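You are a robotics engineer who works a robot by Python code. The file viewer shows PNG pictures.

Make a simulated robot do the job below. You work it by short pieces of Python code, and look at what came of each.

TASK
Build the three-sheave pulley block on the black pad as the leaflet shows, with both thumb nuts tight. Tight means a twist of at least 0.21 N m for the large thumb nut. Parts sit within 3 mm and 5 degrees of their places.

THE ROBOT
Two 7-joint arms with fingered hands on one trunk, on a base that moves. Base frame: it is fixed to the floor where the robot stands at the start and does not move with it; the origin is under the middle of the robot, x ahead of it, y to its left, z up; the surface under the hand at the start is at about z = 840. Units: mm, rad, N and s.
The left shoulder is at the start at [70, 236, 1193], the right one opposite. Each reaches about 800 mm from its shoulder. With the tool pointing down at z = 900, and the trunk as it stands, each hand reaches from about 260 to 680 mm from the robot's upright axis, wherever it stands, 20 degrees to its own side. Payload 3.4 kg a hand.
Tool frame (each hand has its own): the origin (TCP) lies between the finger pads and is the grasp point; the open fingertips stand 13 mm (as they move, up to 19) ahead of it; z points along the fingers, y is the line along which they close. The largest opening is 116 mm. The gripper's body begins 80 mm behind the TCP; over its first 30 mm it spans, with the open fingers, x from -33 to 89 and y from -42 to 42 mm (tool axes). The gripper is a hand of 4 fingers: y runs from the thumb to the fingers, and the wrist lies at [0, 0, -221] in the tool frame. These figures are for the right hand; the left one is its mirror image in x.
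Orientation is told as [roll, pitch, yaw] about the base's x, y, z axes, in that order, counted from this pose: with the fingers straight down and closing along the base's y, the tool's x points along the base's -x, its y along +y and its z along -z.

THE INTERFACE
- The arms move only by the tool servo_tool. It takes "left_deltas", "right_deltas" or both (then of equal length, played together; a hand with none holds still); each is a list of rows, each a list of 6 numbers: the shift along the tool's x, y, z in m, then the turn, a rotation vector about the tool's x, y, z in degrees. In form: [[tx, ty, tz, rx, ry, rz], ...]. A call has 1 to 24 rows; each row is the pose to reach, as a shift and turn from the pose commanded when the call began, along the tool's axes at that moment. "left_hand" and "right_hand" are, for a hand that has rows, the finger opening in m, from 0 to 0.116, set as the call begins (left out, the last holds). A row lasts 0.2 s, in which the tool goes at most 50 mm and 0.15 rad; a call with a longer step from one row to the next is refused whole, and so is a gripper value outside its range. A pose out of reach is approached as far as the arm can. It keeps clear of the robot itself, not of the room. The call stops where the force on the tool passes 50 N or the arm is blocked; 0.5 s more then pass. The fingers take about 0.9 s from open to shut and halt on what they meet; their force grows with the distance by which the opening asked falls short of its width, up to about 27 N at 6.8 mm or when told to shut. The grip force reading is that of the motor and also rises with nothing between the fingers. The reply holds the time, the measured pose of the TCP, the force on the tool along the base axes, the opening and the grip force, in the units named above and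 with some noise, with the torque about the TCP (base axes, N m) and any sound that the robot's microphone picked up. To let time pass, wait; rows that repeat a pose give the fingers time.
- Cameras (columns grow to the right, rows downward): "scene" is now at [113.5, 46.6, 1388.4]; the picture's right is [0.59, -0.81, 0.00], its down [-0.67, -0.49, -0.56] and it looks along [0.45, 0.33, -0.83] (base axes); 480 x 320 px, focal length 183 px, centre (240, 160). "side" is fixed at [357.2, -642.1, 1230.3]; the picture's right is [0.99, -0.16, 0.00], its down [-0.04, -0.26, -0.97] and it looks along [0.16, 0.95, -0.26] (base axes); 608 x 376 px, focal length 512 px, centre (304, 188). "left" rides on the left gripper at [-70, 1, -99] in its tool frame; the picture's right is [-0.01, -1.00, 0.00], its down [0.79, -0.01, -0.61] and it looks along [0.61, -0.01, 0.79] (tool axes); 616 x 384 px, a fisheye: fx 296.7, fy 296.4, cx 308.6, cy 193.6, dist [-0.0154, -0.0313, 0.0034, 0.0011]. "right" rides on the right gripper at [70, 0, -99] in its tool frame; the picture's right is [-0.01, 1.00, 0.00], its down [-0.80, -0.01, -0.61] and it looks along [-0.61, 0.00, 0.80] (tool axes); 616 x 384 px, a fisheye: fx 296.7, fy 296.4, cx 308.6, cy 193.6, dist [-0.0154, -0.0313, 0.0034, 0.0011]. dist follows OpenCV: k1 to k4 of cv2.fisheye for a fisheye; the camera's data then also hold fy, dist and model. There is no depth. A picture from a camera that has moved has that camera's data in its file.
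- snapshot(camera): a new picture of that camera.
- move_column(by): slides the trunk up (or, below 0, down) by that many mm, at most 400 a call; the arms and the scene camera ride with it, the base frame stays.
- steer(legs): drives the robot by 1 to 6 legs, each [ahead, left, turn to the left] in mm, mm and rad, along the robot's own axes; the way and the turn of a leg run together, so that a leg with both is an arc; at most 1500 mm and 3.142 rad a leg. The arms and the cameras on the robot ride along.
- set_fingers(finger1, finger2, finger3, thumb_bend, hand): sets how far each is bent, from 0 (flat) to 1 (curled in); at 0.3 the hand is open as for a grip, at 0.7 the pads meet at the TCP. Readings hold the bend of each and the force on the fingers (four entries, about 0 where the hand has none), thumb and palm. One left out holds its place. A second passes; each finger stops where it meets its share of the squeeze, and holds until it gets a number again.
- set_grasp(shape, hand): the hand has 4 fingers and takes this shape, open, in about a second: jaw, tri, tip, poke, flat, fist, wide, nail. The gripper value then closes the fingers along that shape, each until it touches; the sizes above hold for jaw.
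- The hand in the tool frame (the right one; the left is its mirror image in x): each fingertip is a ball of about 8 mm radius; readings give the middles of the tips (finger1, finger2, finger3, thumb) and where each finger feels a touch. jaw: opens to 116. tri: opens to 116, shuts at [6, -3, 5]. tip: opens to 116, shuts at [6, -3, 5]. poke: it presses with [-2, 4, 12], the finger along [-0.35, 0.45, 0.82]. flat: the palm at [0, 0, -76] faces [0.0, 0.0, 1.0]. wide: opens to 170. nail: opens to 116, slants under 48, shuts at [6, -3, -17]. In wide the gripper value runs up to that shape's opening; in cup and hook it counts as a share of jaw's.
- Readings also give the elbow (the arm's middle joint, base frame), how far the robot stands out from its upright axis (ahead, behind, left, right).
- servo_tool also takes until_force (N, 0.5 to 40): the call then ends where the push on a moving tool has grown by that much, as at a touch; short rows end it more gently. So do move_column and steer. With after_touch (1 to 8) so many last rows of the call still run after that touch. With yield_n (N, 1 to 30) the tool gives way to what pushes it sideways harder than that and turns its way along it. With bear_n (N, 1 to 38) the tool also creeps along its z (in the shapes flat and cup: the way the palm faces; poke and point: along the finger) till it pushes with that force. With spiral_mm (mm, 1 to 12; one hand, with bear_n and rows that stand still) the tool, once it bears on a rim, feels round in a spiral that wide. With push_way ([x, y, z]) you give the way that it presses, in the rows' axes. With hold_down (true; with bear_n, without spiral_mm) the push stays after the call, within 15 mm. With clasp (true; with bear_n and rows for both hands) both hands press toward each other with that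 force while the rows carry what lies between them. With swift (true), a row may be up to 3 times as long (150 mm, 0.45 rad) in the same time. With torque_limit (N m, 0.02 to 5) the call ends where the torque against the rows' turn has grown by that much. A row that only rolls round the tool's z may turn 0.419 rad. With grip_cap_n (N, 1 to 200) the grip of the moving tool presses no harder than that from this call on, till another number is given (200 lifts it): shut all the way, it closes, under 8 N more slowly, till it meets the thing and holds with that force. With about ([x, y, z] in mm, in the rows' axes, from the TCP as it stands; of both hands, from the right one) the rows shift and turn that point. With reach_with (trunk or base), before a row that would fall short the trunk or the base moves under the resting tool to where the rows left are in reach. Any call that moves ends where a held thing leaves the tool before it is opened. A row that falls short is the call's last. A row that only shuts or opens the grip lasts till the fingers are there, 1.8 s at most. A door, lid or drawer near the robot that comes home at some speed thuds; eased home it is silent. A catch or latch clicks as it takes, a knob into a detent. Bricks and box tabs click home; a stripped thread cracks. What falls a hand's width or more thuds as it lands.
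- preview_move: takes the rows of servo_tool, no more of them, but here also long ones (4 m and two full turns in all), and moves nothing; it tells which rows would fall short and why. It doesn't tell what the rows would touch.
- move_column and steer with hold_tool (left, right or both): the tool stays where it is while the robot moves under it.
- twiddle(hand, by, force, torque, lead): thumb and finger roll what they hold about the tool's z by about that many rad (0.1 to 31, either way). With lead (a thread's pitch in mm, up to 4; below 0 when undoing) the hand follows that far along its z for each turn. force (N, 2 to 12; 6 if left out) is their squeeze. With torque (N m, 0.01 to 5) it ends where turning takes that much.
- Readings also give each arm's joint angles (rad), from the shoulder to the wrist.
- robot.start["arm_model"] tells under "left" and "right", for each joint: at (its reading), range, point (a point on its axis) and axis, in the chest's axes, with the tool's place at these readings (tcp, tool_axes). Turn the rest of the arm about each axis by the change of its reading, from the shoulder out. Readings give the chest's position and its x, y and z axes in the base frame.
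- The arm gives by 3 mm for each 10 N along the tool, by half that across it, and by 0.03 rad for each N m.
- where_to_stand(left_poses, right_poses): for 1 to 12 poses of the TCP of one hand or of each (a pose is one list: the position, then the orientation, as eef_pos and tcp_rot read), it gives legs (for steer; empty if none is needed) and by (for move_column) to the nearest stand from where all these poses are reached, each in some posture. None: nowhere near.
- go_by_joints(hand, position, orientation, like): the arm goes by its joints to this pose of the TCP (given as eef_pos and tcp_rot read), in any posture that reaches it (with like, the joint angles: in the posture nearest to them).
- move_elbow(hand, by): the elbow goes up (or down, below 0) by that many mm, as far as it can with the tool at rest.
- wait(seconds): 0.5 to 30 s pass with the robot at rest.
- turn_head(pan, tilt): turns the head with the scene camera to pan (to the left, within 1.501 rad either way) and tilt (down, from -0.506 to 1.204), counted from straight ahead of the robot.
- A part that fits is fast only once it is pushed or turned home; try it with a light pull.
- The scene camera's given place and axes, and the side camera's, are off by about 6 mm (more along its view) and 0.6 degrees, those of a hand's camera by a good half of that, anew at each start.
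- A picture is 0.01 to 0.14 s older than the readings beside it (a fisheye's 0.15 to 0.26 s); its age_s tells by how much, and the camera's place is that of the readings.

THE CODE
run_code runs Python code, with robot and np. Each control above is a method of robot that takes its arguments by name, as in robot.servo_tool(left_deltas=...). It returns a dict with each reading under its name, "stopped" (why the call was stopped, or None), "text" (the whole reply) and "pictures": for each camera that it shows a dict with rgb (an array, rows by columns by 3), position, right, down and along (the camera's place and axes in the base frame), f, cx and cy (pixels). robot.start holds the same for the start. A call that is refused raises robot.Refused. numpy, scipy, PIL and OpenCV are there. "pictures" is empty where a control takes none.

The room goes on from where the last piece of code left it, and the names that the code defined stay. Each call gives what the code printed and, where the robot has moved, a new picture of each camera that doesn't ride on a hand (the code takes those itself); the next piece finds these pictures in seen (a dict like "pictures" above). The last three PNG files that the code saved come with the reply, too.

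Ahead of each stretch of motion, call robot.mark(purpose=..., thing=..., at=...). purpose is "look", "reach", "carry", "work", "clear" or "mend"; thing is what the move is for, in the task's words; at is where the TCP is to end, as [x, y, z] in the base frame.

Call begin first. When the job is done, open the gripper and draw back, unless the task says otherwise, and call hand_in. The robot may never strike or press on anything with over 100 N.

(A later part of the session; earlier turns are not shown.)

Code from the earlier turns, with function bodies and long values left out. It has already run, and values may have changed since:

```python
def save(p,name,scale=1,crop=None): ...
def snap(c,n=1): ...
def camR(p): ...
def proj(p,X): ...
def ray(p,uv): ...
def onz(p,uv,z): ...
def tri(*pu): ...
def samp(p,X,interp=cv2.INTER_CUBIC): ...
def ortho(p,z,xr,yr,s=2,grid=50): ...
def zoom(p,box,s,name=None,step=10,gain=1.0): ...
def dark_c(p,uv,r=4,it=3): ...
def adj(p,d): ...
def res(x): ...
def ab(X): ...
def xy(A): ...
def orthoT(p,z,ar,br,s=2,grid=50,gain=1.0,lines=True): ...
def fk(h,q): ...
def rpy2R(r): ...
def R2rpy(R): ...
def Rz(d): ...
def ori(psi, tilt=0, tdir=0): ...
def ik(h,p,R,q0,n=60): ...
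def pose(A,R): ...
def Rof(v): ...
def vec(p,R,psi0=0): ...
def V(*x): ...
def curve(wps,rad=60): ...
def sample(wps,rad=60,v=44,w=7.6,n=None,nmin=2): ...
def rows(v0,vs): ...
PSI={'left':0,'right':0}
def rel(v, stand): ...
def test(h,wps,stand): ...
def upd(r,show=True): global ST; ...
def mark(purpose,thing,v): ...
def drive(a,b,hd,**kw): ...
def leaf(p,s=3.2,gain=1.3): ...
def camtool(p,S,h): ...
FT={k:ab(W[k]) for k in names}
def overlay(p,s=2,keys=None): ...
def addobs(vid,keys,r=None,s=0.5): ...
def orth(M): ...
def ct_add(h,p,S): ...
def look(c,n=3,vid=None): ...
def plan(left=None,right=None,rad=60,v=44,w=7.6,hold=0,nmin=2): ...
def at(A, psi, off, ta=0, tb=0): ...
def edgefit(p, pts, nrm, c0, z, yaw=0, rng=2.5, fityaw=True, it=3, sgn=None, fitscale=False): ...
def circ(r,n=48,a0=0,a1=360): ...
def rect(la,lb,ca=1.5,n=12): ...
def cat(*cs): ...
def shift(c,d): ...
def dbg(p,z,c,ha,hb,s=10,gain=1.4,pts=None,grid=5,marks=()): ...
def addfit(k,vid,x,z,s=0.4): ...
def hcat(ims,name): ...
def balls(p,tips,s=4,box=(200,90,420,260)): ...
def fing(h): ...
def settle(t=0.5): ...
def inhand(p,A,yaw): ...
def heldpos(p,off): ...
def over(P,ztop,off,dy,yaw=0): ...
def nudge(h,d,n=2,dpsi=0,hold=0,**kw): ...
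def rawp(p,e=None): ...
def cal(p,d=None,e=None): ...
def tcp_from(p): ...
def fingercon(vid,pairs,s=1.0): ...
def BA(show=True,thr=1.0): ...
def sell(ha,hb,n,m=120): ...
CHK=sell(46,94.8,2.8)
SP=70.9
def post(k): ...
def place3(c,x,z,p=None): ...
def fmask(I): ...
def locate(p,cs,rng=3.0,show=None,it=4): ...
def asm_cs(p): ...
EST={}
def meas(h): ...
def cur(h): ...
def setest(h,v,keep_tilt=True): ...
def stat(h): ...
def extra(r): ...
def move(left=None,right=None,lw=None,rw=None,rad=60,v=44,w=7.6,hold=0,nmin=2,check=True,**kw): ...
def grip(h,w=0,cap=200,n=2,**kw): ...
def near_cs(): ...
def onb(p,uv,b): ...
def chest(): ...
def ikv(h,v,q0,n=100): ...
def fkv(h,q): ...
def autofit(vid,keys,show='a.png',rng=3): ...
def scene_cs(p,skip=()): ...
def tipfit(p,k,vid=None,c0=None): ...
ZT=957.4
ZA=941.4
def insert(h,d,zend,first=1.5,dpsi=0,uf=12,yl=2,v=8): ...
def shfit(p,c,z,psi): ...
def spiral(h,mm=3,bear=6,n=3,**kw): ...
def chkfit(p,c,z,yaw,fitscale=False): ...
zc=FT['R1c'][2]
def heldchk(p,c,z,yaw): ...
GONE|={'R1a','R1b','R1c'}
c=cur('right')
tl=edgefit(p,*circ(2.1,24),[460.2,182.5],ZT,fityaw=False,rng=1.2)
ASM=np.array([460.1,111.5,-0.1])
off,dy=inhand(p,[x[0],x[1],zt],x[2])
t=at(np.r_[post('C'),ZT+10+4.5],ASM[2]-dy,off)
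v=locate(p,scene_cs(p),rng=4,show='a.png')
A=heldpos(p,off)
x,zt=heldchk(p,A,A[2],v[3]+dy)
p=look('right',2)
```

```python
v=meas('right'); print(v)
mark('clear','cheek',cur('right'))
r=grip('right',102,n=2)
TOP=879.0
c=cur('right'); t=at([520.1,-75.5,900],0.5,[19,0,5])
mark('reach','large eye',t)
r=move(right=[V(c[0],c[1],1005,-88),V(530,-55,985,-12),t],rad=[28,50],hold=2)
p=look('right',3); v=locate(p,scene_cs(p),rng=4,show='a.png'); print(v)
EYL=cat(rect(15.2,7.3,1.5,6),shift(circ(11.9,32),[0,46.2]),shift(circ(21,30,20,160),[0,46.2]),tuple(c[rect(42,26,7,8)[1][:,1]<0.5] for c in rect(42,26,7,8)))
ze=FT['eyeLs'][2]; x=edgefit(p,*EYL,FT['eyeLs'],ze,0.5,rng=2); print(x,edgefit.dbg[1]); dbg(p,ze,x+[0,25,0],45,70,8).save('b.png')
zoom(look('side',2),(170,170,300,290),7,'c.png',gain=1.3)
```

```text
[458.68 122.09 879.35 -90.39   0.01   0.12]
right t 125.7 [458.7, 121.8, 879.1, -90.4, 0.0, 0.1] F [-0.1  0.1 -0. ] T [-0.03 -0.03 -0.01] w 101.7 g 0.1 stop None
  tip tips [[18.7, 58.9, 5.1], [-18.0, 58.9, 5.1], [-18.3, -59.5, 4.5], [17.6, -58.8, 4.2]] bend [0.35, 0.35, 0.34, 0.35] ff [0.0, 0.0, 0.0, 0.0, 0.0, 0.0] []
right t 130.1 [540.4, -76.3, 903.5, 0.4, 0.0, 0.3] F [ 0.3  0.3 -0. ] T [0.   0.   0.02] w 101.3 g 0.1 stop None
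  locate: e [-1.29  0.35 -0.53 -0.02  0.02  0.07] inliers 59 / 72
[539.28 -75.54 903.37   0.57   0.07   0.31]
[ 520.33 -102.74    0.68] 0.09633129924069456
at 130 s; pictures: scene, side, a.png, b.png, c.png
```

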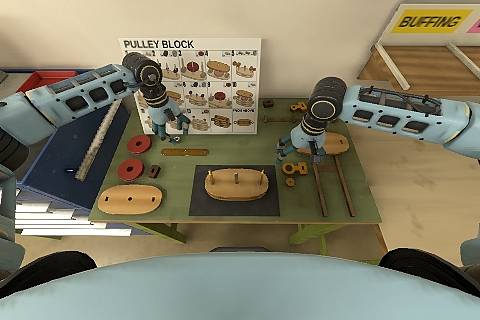

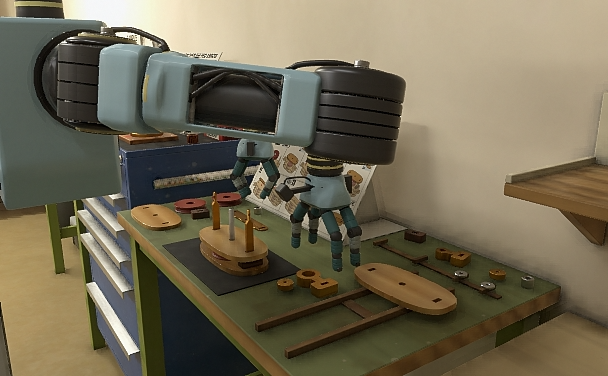

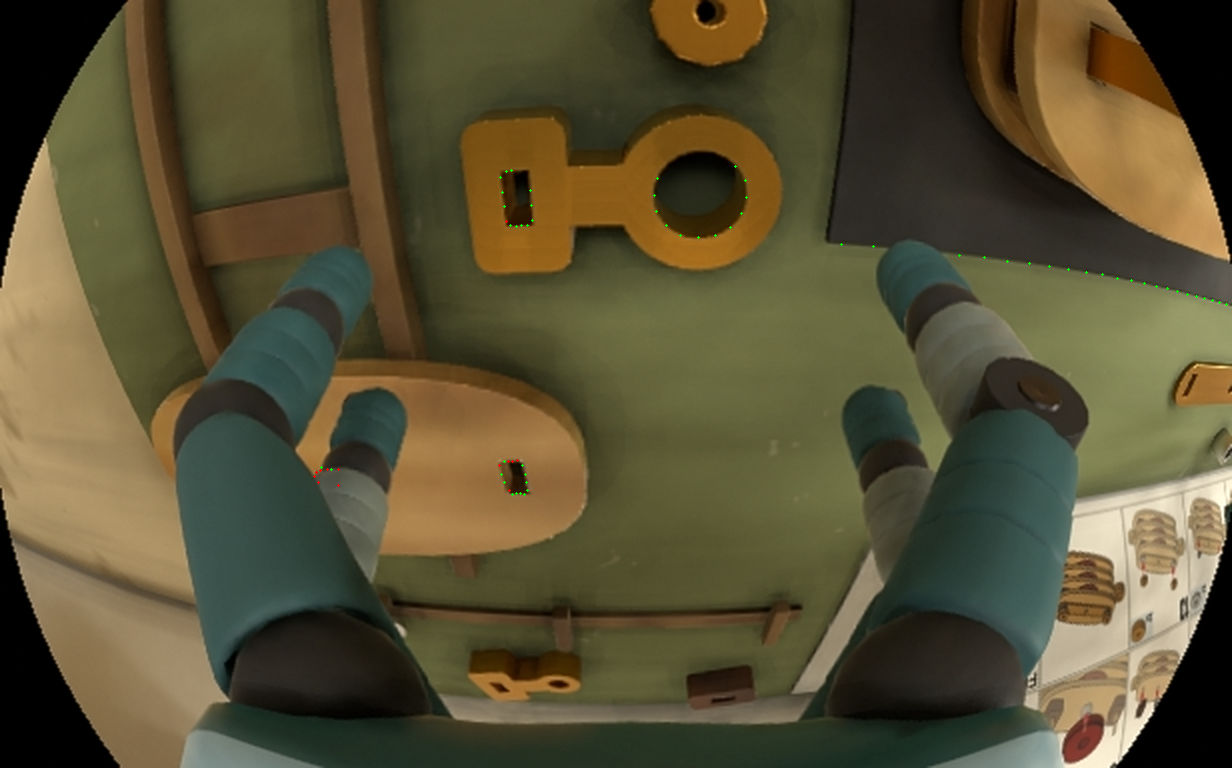

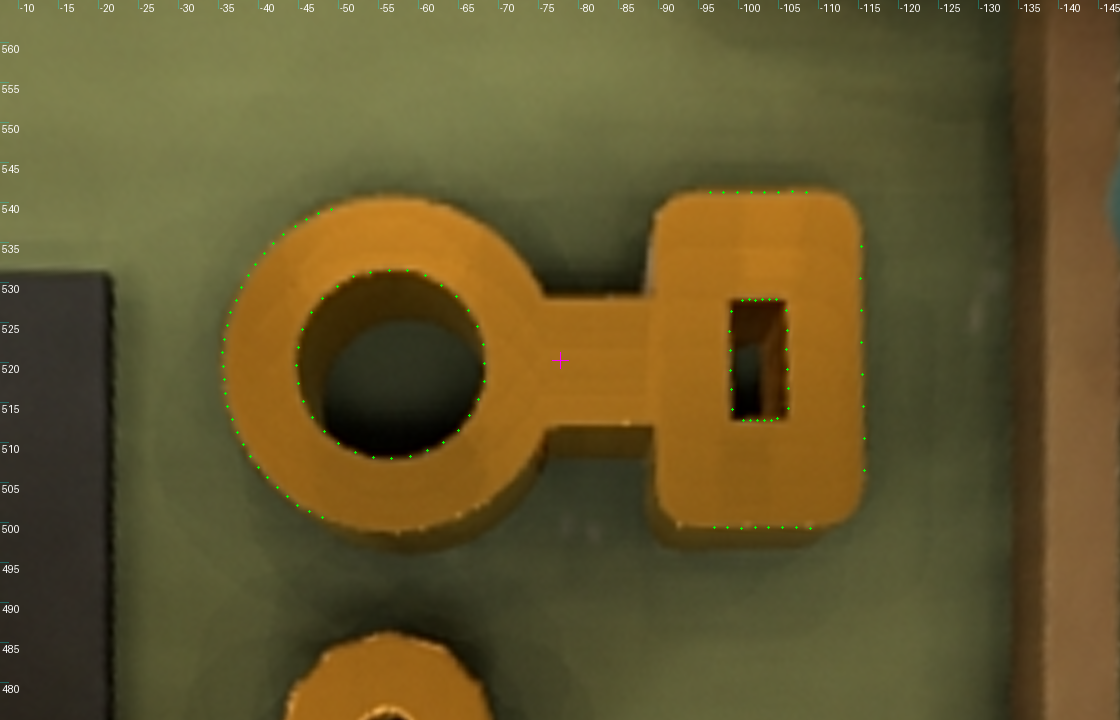

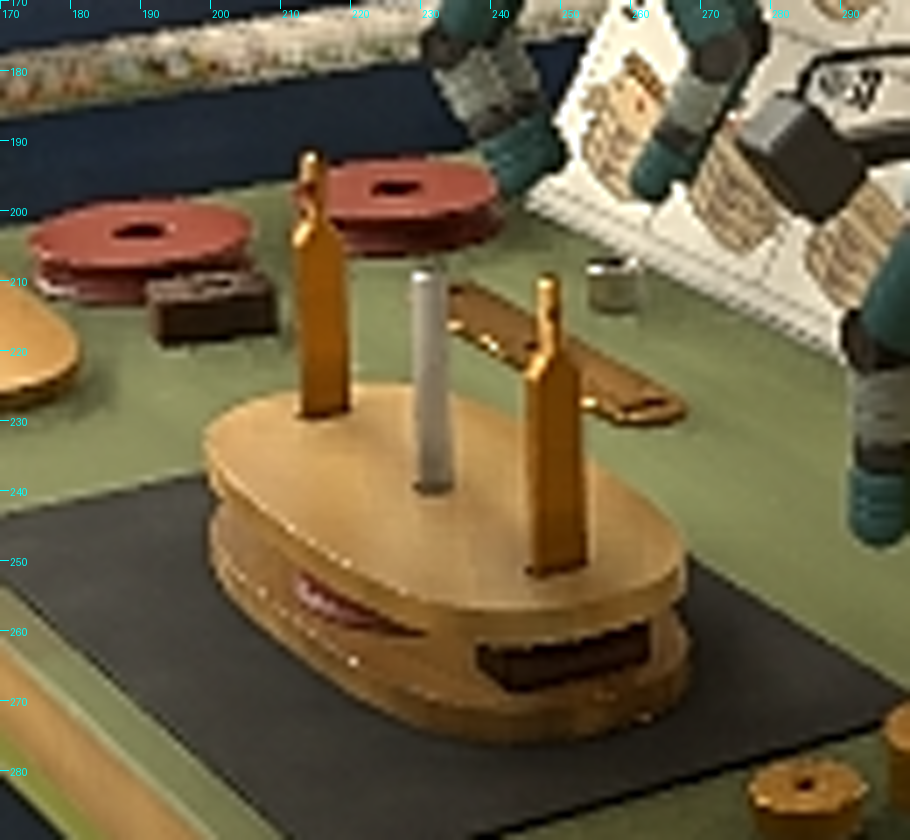

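```python
setest('right',v)
g=at([520.0,-75.2,851.0],0.68,[19,0,5]); print(g)
r=move(right=[g+V(0,0,20),g],rw=87,v=14,rad=10)
r=grip('right',0,cap=22,n=3)
settle(); stat('right'); fing('right')
p=look('right',3); v=locate(p,scene_cs(p,['eyeLs','eyeLr']),rng=4,show='a.png'); print(v)
x=edgefit(p,*EYL,x,ze,x[2],rng=2.5,it=5,fitscale=True); print(x,edgefit.dbg[1:]); dbg(p,ze,x+[0,25,0],45,70,8).save('b.png')
```

```text
[539.   -74.97 856.     0.68   0.     0.  ]
right t 131.7 [538.3, -74.4, 858.4, 0.4, 0.0, 0.2] F [ 0.  -0.1  0.9] T [0.02 0.   0.  ] w 85.5 g 0.0 stop None
right t 133.4 [538.3, -74.4, 858.2, 0.4, 0.0, 0.3] F [0.1 0.2 0. ] T [-0.01  0.    0.  ] w 68.0 g 0.1 stop None
  tip tips [[18.5, 45.8, 3.8], [-19.2, 31.1, 4.7], [-18.9, -29.9, 4.5], [18.1, -49.3, 4.2]] bend [0.44, 0.54, 0.55, 0.42] ff [0.5, 0.0, 0.0, 0.0, 0.2, 0.0] [('right_touch', [[16.9, 39.1, 4.1], None, None, None])]
right t 133.9 [538.3, -74.4, 858.2, 0.4, 0.0, 0.3] F [0.  0.3 0.2] T [-0.02 -0.05  0.02] w 63.1 g 0.0 stop None
  tip tips [[18.5, 45.8, 3.8], [-18.6, 23.5, 5.0], [-19.4, -23.2, 5.5], [18.1, -49.3, 4.2]] bend [0.44, 0.59, 0.6, 0.42] ff [0.6, 0.1, 0.1, 0.1, 0.2, 0.0] [('right_touch', [[18.1, 39.4, 4.0], None, None, None])]
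  locate: e [-0.34 -0.15 -0.17 -0.01 -0.    0.03] inliers 25 / 35
[537.31 -73.61 858.25   0.5    0.1    0.26]
[ 520.16 -102.42    0.81] (np.float64(0.09254769867618705), np.float64(-0.026014399451895168))
at 134 s; pictures: scene, side, a.png, b.png
```

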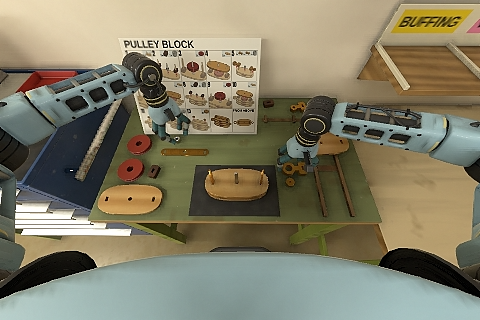

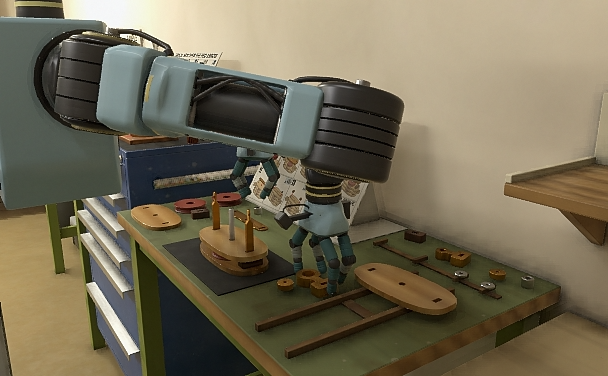

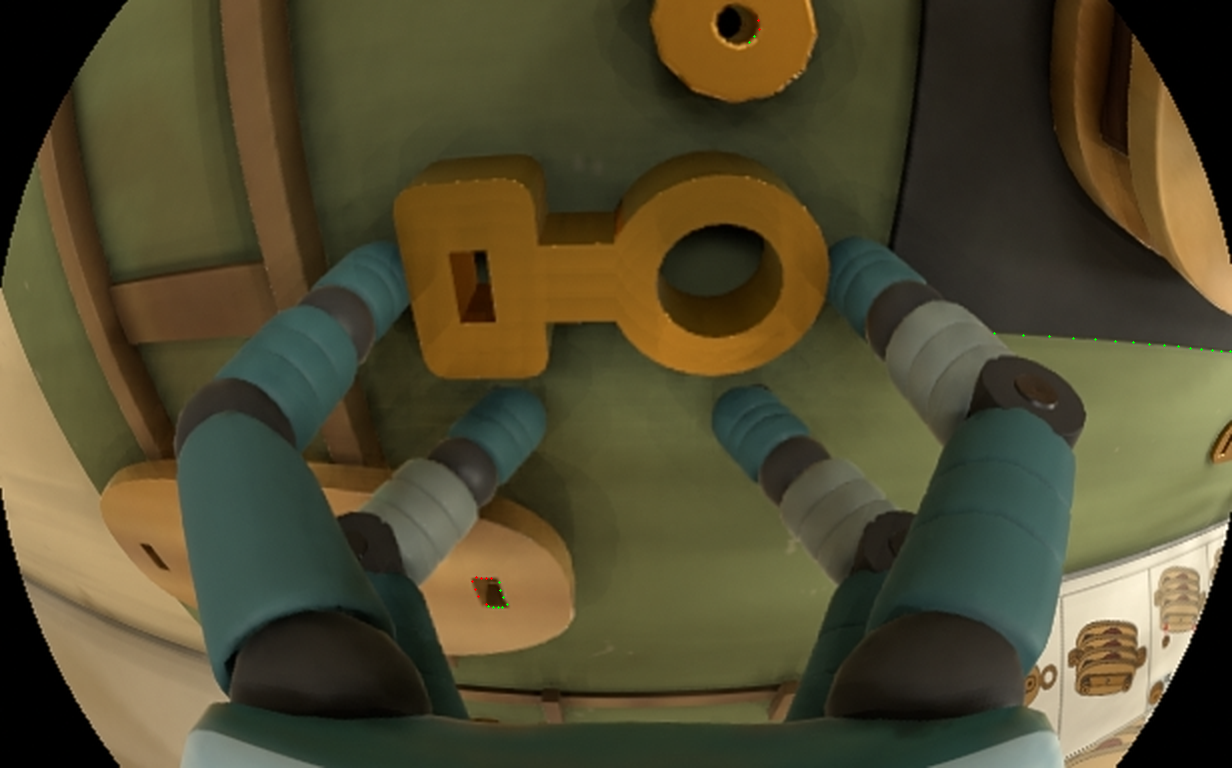

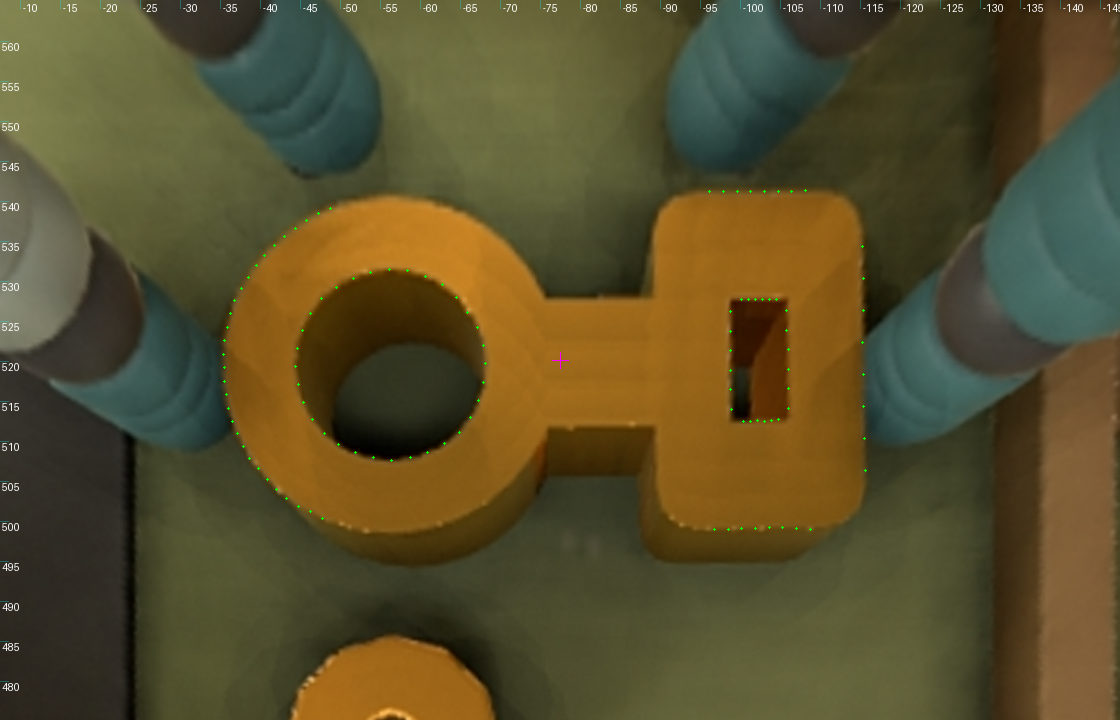

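```python
r=grip('right',0,cap=200,n=2)
settle(); stat('right'); fing('right')
p=look('right',3); v=locate(p,scene_cs(p,['eyeLs','eyeLr']),rng=4,show='a.png'); print(v)
x=edgefit(p,*EYL,x,ze,x[2],rng=2.5,it=5,fitscale=True); print(x,edgefit.dbg[1:]); dbg(p,ze,x+[0,25,0],45,70,8).save('b.png')
```

```text
right t 134.9 [538.3, -74.4, 858.2, 0.4, 0.0, 0.3] F [0.2 0.4 0.2] T [-0.04  0.01  0.  ] w 53.4 g 0.0 stop None
  tip tips [[18.5, 45.8, 3.8], [-19.2, 10.6, 4.5], [-18.8, -7.6, 4.4], [18.1, -49.3, 4.2]] bend [0.44, 0.69, 0.7, 0.42] ff [0.5, 0.0, 0.1, 0.1, 0.2, 0.0] [('right_touch', [[17.8, 39.1, 4.2], None, None, None])]
right t 135.4 [538.2, -74.5, 858.2, 0.5, 0.0, 0.3] F [-0.4 -0.4 -0.1] T [ 0.05 -0.    0.01] w 48.8 g 26.6 stop None
  tip tips [[19.2, 43.2, 4.9], [-18.7, 4.2, 4.4], [-19.4, -5.4, 3.8], [17.6, -46.0, 4.2]] bend [0.46, 0.71, 0.72, 0.44] ff [17.1, 0.1, 0.0, 0.0, 17.4, 0.1] [('right_touch', [[18.0, 39.6, 4.9], None, None, [18.0, -41.3, 4.2]])]
  locate: e [-0.19 -0.17 -0.32 -0.01 -0.    0.02] inliers 26 / 35
[537.36 -73.75 858.1    0.53   0.1    0.28]
[ 520.13 -102.56    0.78] (np.float64(0.09358060189686757), np.float64(-0.040941161838062415))
at 135 s; pictures: scene, side, a.png, b.png
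```

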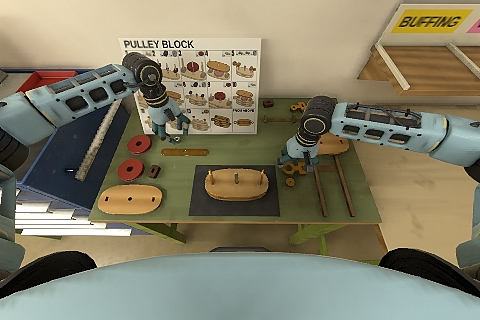

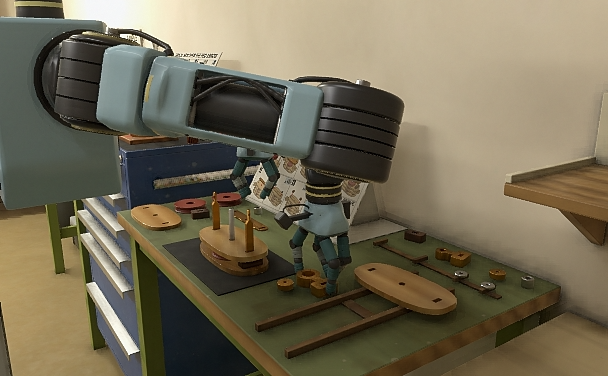

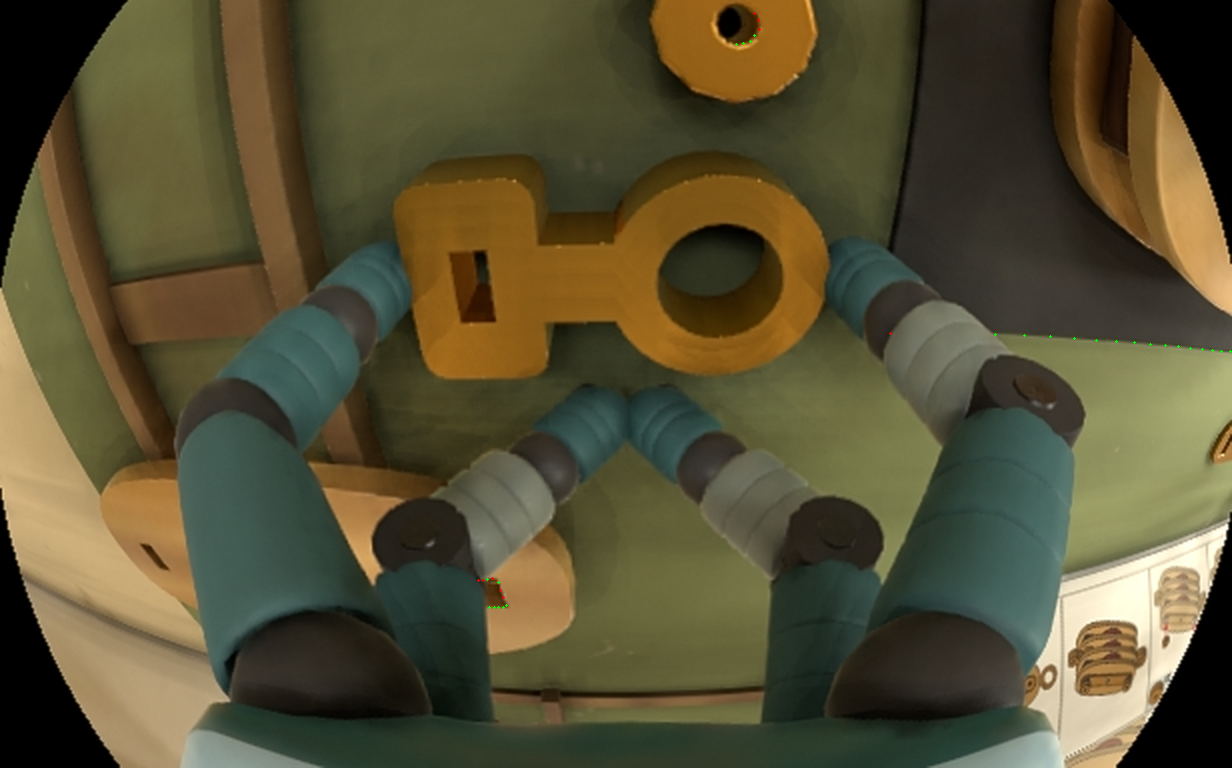

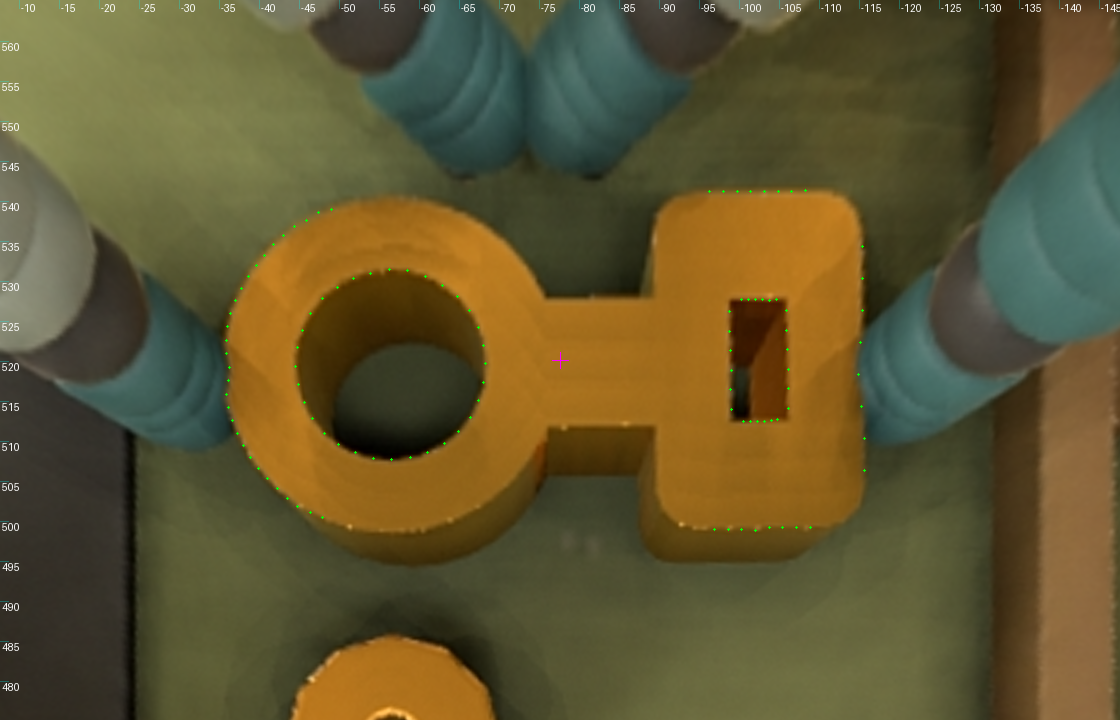

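```python
off,dy=inhand(p,[x[0],x[1],ze],x[2]); print(off,dy); setest('right',v); GONE|={'eyeLs','eyeLr'}
t=at(np.r_[post('L'),ZT+16.7+5],ASM[2]-dy,off); print(t)
mark('carry','large eye',t-V(0,0,70))
c=cur('right')
r=move(right=[V(c[0],c[1]+5,988,0),V(t[0]+22,t[1]-25,992,0),t],rad=[75,40],hold=2); fing('right')
p=look('right',3); v=locate(p,asm_cs(p)+scene_cs(p),rng=4,show='a.png'); print(v)
A=heldpos(p,off); x=edgefit(p,*EYL,A,A[2],v[3]+dy,rng=2,it=5,fitscale=True); print(A,x,edgefit.dbg[1:],post('L')); dbg(p,A[2],x+[0,25,0],45,70,8).save('b.png')
print(edgefit(p,*CHK,ASM,TOP,ASM[2]))
hcat([dbg(p,z,post(k),14,14,14,1.3,pts=[]) for k,z in (('C',ZA),('R',ZT))],'c.png')
```

```text
[ 17.5  -28.67   1.25] 0.2590716390629151
[477.9  210.96 980.35  -0.36   0.     0.  ]
right t 139.0 [477.8, 211.7, 978.3, -0.1, 0.2, 0.2] F [ 0.1  0.2 -3.2] T [ 0.03 -0.03 -0.02] w 46.9 g 27.2 stop None
  tip tips [[19.2, 43.2, 4.9], [-19.4, 4.6, 2.6], [-18.6, -4.4, 3.8], [17.6, -44.6, 3.4]] bend [0.46, 0.71, 0.72, 0.46] ff [23.9, 0.0, 0.0, 0.0, 25.8, 0.1] [('right_touch', [[16.9, 38.9, 4.9], None, None, [18.4, -40.2, 4.3]])]
  locate: e [1.41 2.16 0.89 0.04 0.02 0.1 ] inliers 114 / 167
[478.52 213.59 978.96   0.05   0.3    0.17]
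[461.05 184.91 977.53] [461.85 186.02  -1.1 ] (np.float64(0.10580715569563769), np.float64(-0.1524432852948184)) [460.22 182.4 ]
[459.37 112.31   0.32]
at 139 s; pictures: scene, side, a.png, b.png, c.png
```

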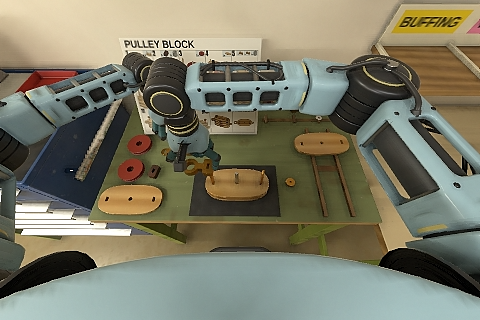

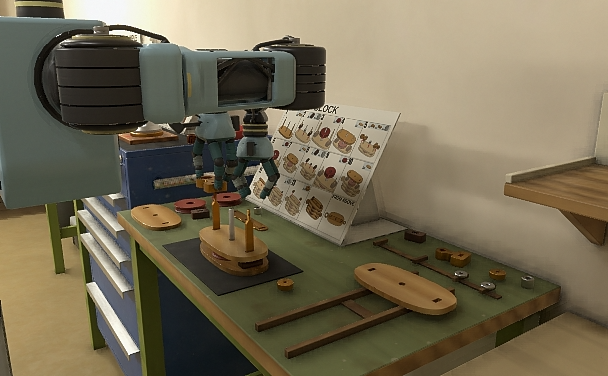

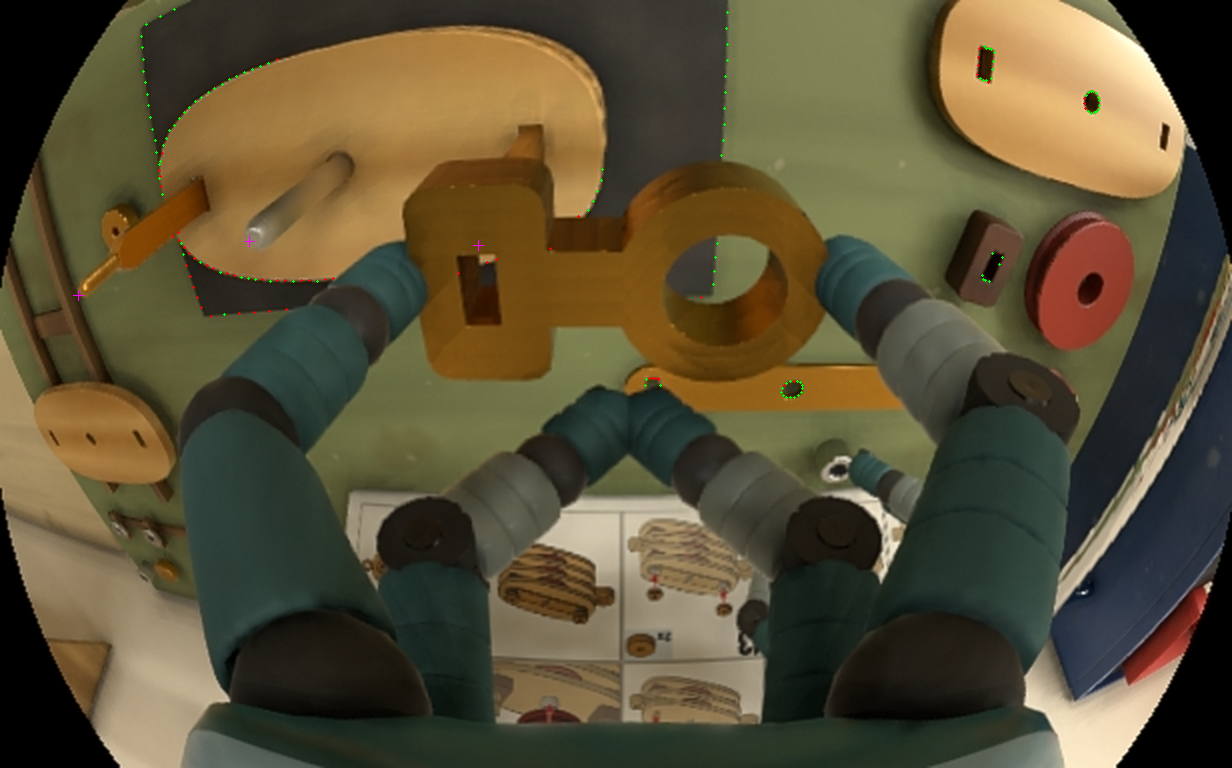

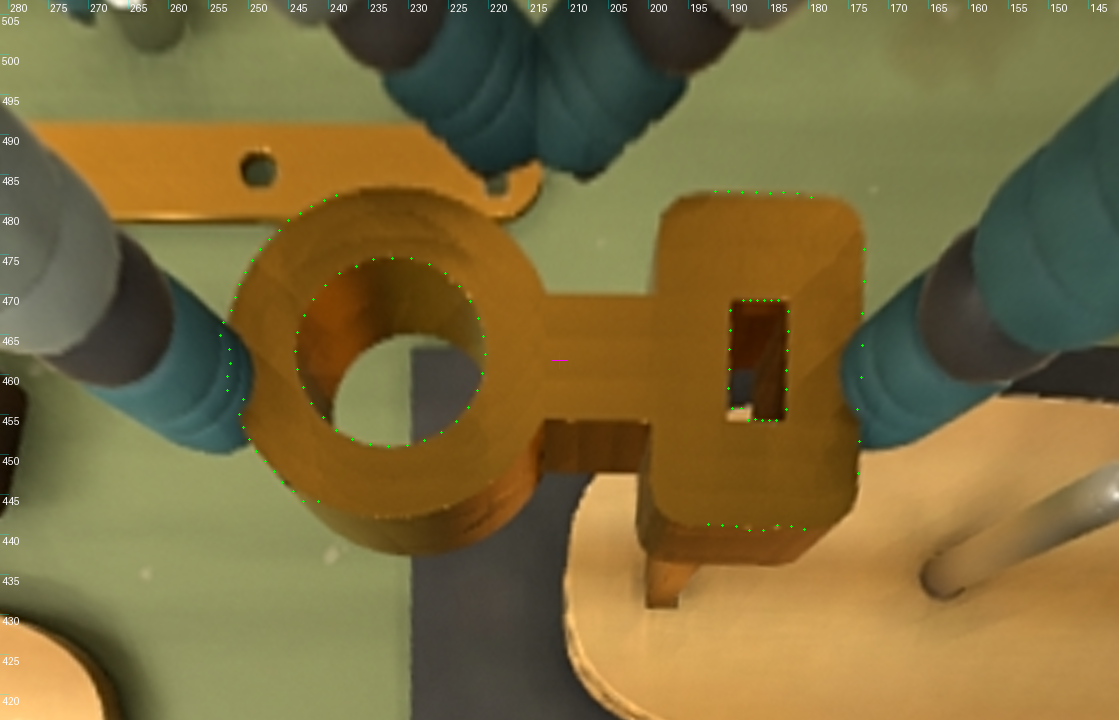

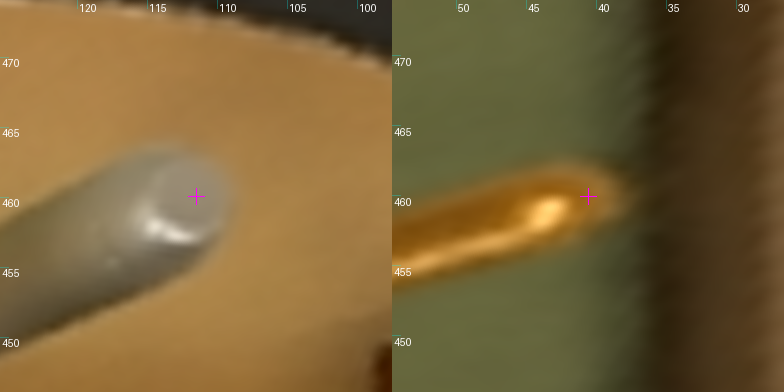

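```python
B=ab(onz(cal(p),(265.2,62.6),879.3)); print(B)
PL=np.array([(B[0]+7.2+460.4)/2,(B[1]+182.7)/2]); print(PL)
def insert(h,d,zend,zb=None,first=1.5,dpsi=0,uf=13,yl=1.5,v=9,slow=(940.5,932.5)):
    # zb: present height of the part's underside; slow rows while it passes the posts' shoulders
    v0=cur(h); t=v0.copy(); t[:2]+=d[:2]; t[3]+=dpsi; z0=v0[2]-first
    zs=[z0,z0-0.5,z0-3]
    def seg(z1,step):
        n=int(np.ceil((zs[-1]-z1)/step-1e-6))
        if n>0: zs.extend(np.linspace(zs[-1],z1,n+1)[1:])
    if zb is not None:
        k=v0[2]-zb; seg(max(slow[0]+k,zend),v); seg(max(slow[1]+k,zend),1.0)
    seg(zend,v)
    vs=[np.r_[t[:2],z,t[3:]] for z in zs]; t[2]=zend
    kw=dict(until_force=uf)
    if yl: kw['yield_n']=yl
    r=upd(robot.servo_tool(**{h+'_deltas':rows(v0,vs)},**kw)); m=stat(h); extra(r); fing(h)
    if r['stopped']: t[2]=m[2]
    t[:3]+=0.3*(m-t)[:3]; EST[h]=t; PSI[h]=t[3]
    return r
setest('right',v)
r=insert('right',PL-x[:2],912,zb=A[2]-16.7,first=1,dpsi=1.0)
p=look('right',2); save(p,'a.png',2); zoom(look('side',2),(170,150,300,280),7,'b.png',gain=1.3)
```

```text
[451.57 183.11 879.3 ]
[459.58 182.91]
right t 142.6 [476.3, 209.7, 955.8, 0.9, -0.5, -0.4] F [-0.6 -1.  -0.4] T [-0.03 -0.01 -0.01] w 45.7 g 26.7 stop stopped in row 14 (right hand): the force on the tool changed by as much as was asked; the commanded pose now lies on the row's line, as far along as the tool got
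["stopped in row 14 (right hand): the force on the tool changed by as much as was asked; the commanded pose now lies on the row's line, as far along as the tool got"]
  tip tips [[19.3, 44.0, 5.8], [-19.4, 4.6, 2.6], [-18.6, -4.4, 3.8], [18.3, -44.3, 4.3]] bend [0.45, 0.71, 0.72, 0.48] ff [26.3, 0.1, 0.2, 0.0, 28.3, 0.0] [('right_touch', [[17.4, 39.1, 5.0], None, None, [17.8, -40.0, 4.3]])]
at 143 s; pictures: scene, side, a.png, b.png
```

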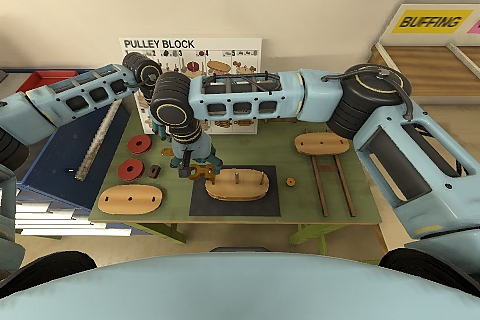

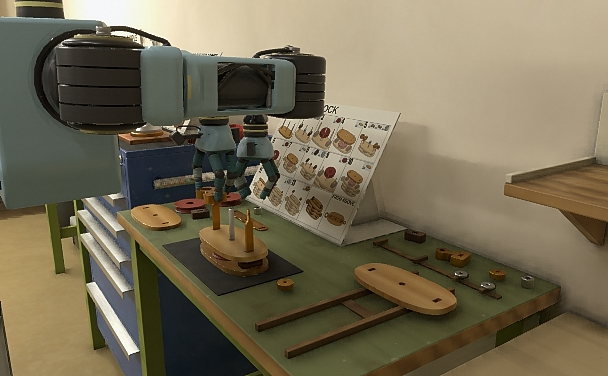

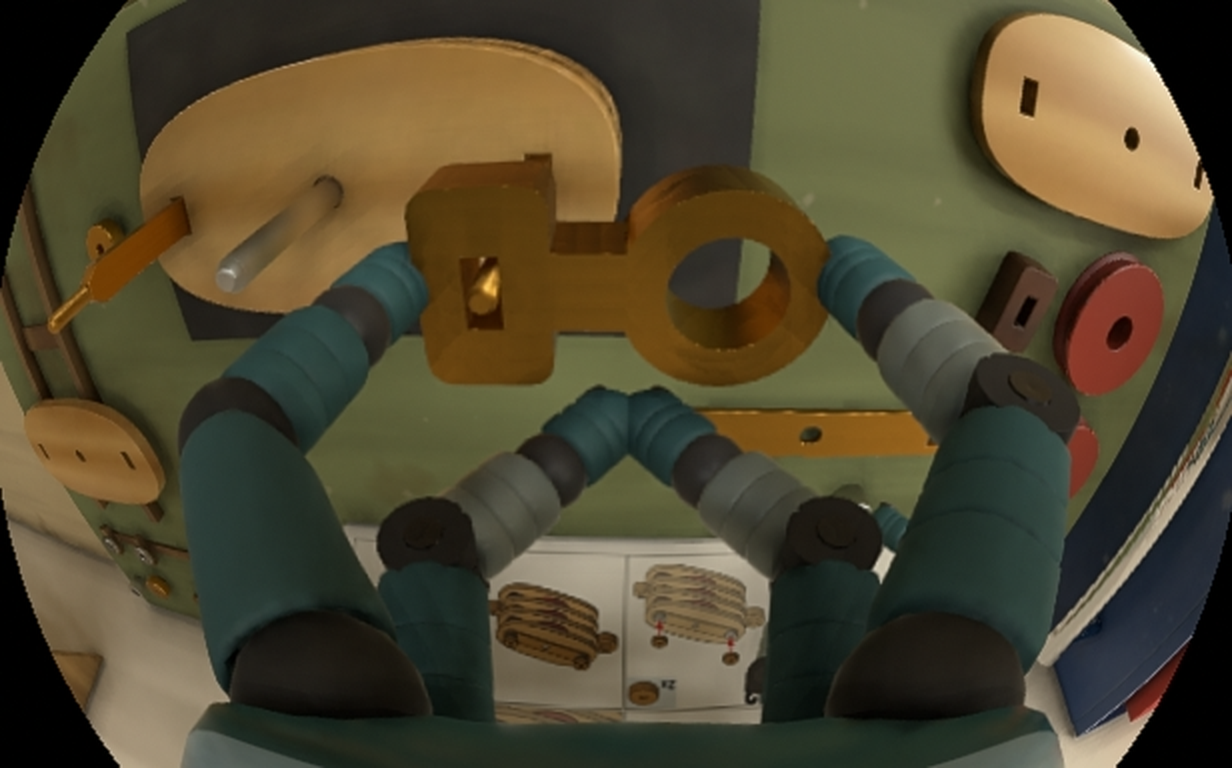

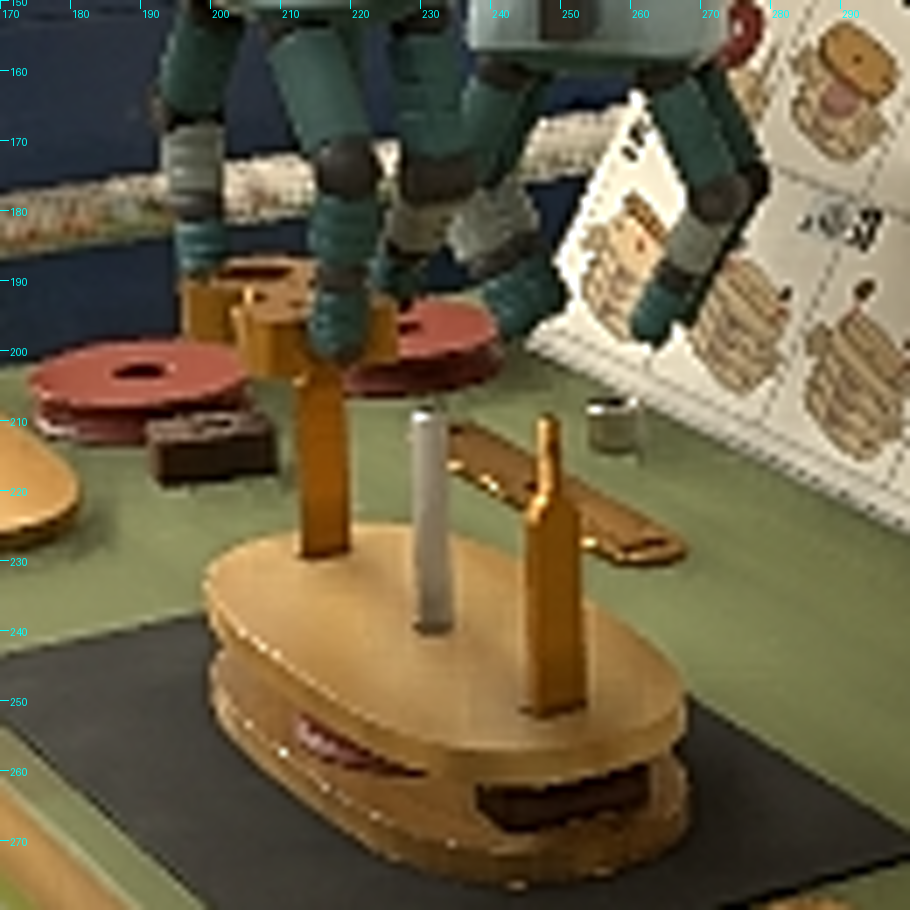

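```python
v=locate(p,asm_cs(p)+scene_cs(p),rng=4); print(v)
A=heldpos(p,off); x=edgefit(p,*EYL,A,A[2],v[3]+dy,rng=2,it=5,fitscale=True); print(A,x,edgefit.dbg[1:]); i1=dbg(p,A[2],x,24,18,16,1.6)
y=edgefit(p,*circ(2.2),PL,ZT,fityaw=False,fitscale=True,rng=1.5); print(y); i2=dbg(p,ZT,y,24,18,16,1.5)
hcat([i1,i2],'a.png'); print(ab(onz(cal(p),(269,77.2),879.3)))
hcat([dbg(p,z,post(k),14,14,14,1.3,pts=[]) for k,z in (('C',ZA),('R',ZT))],'c.png')
```

```text
locate: e [-0.94 -0.88 -0.25 -0.11  0.07  0.1 ] inliers 88 / 165
[475.4  208.66 954.9    1.03  -0.53  -0.54]
[458.41 179.68 954.08] [459.91 181.17   0.39] (np.float64(0.19030182987271363), np.float64(-0.17120298112243298))
[459.81 182.35   0.  ]
[452.04 182.16 879.3 ]
at 143 s; pictures: a.png, c.png
```

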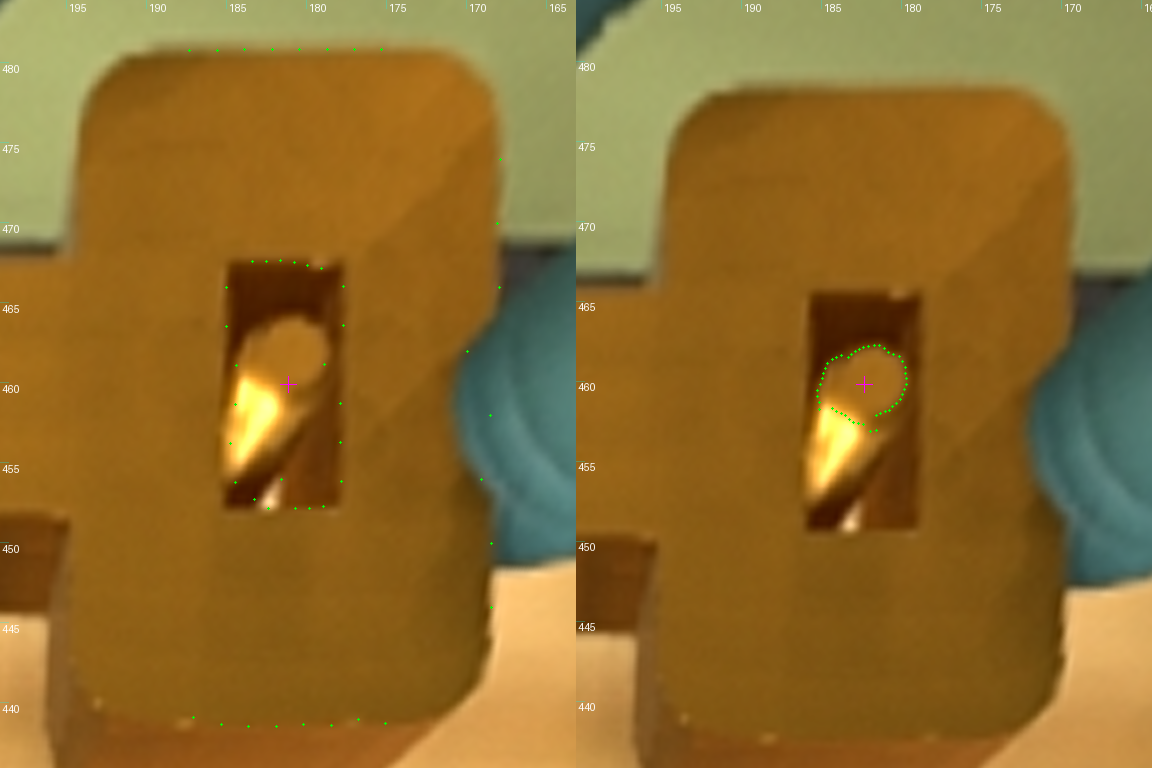

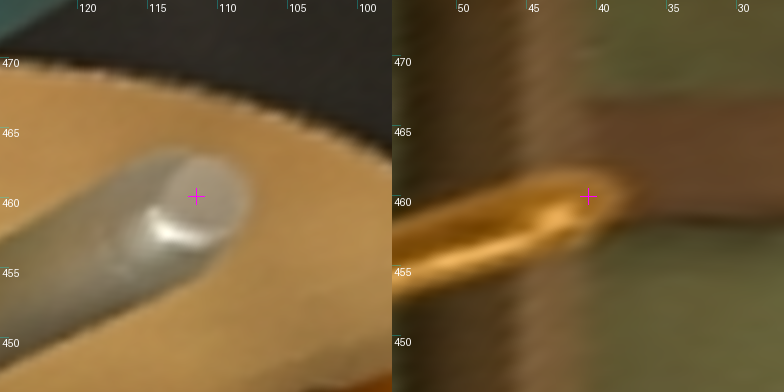

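```python
setest('right',v)
r=insert('right',np.array([0.2,0.7]),911,zb=A[2]-16.7,first=-0.3,dpsi=-0.3,slow=(934,933))
p=look('right',2); save(p,'a.png',2); zoom(look('side',2),(170,150,300,280),7,'b.png',gain=1.3)
```

```text
right t 145.8 [475.6, 210.2, 910.6, 0.8, -0.5, -0.3] F [ 0.2 -1.3 -2.4] T [ 0.05 -0.03  0.04] w 45.6 g 27.3 stop None
  tip tips [[19.3, 44.0, 5.8], [-19.4, 4.6, 2.6], [-18.6, -4.4, 3.8], [18.3, -44.3, 4.3]] bend [0.46, 0.71, 0.72, 0.48] ff [25.4, 0.0, 0.0, 0.0, 27.7, 0.1] [('right_touch', [[17.4, 38.7, 5.3], None, None, [17.6, -39.7, 4.6]])]
at 146 s; pictures: scene, side, a.png, b.png
```

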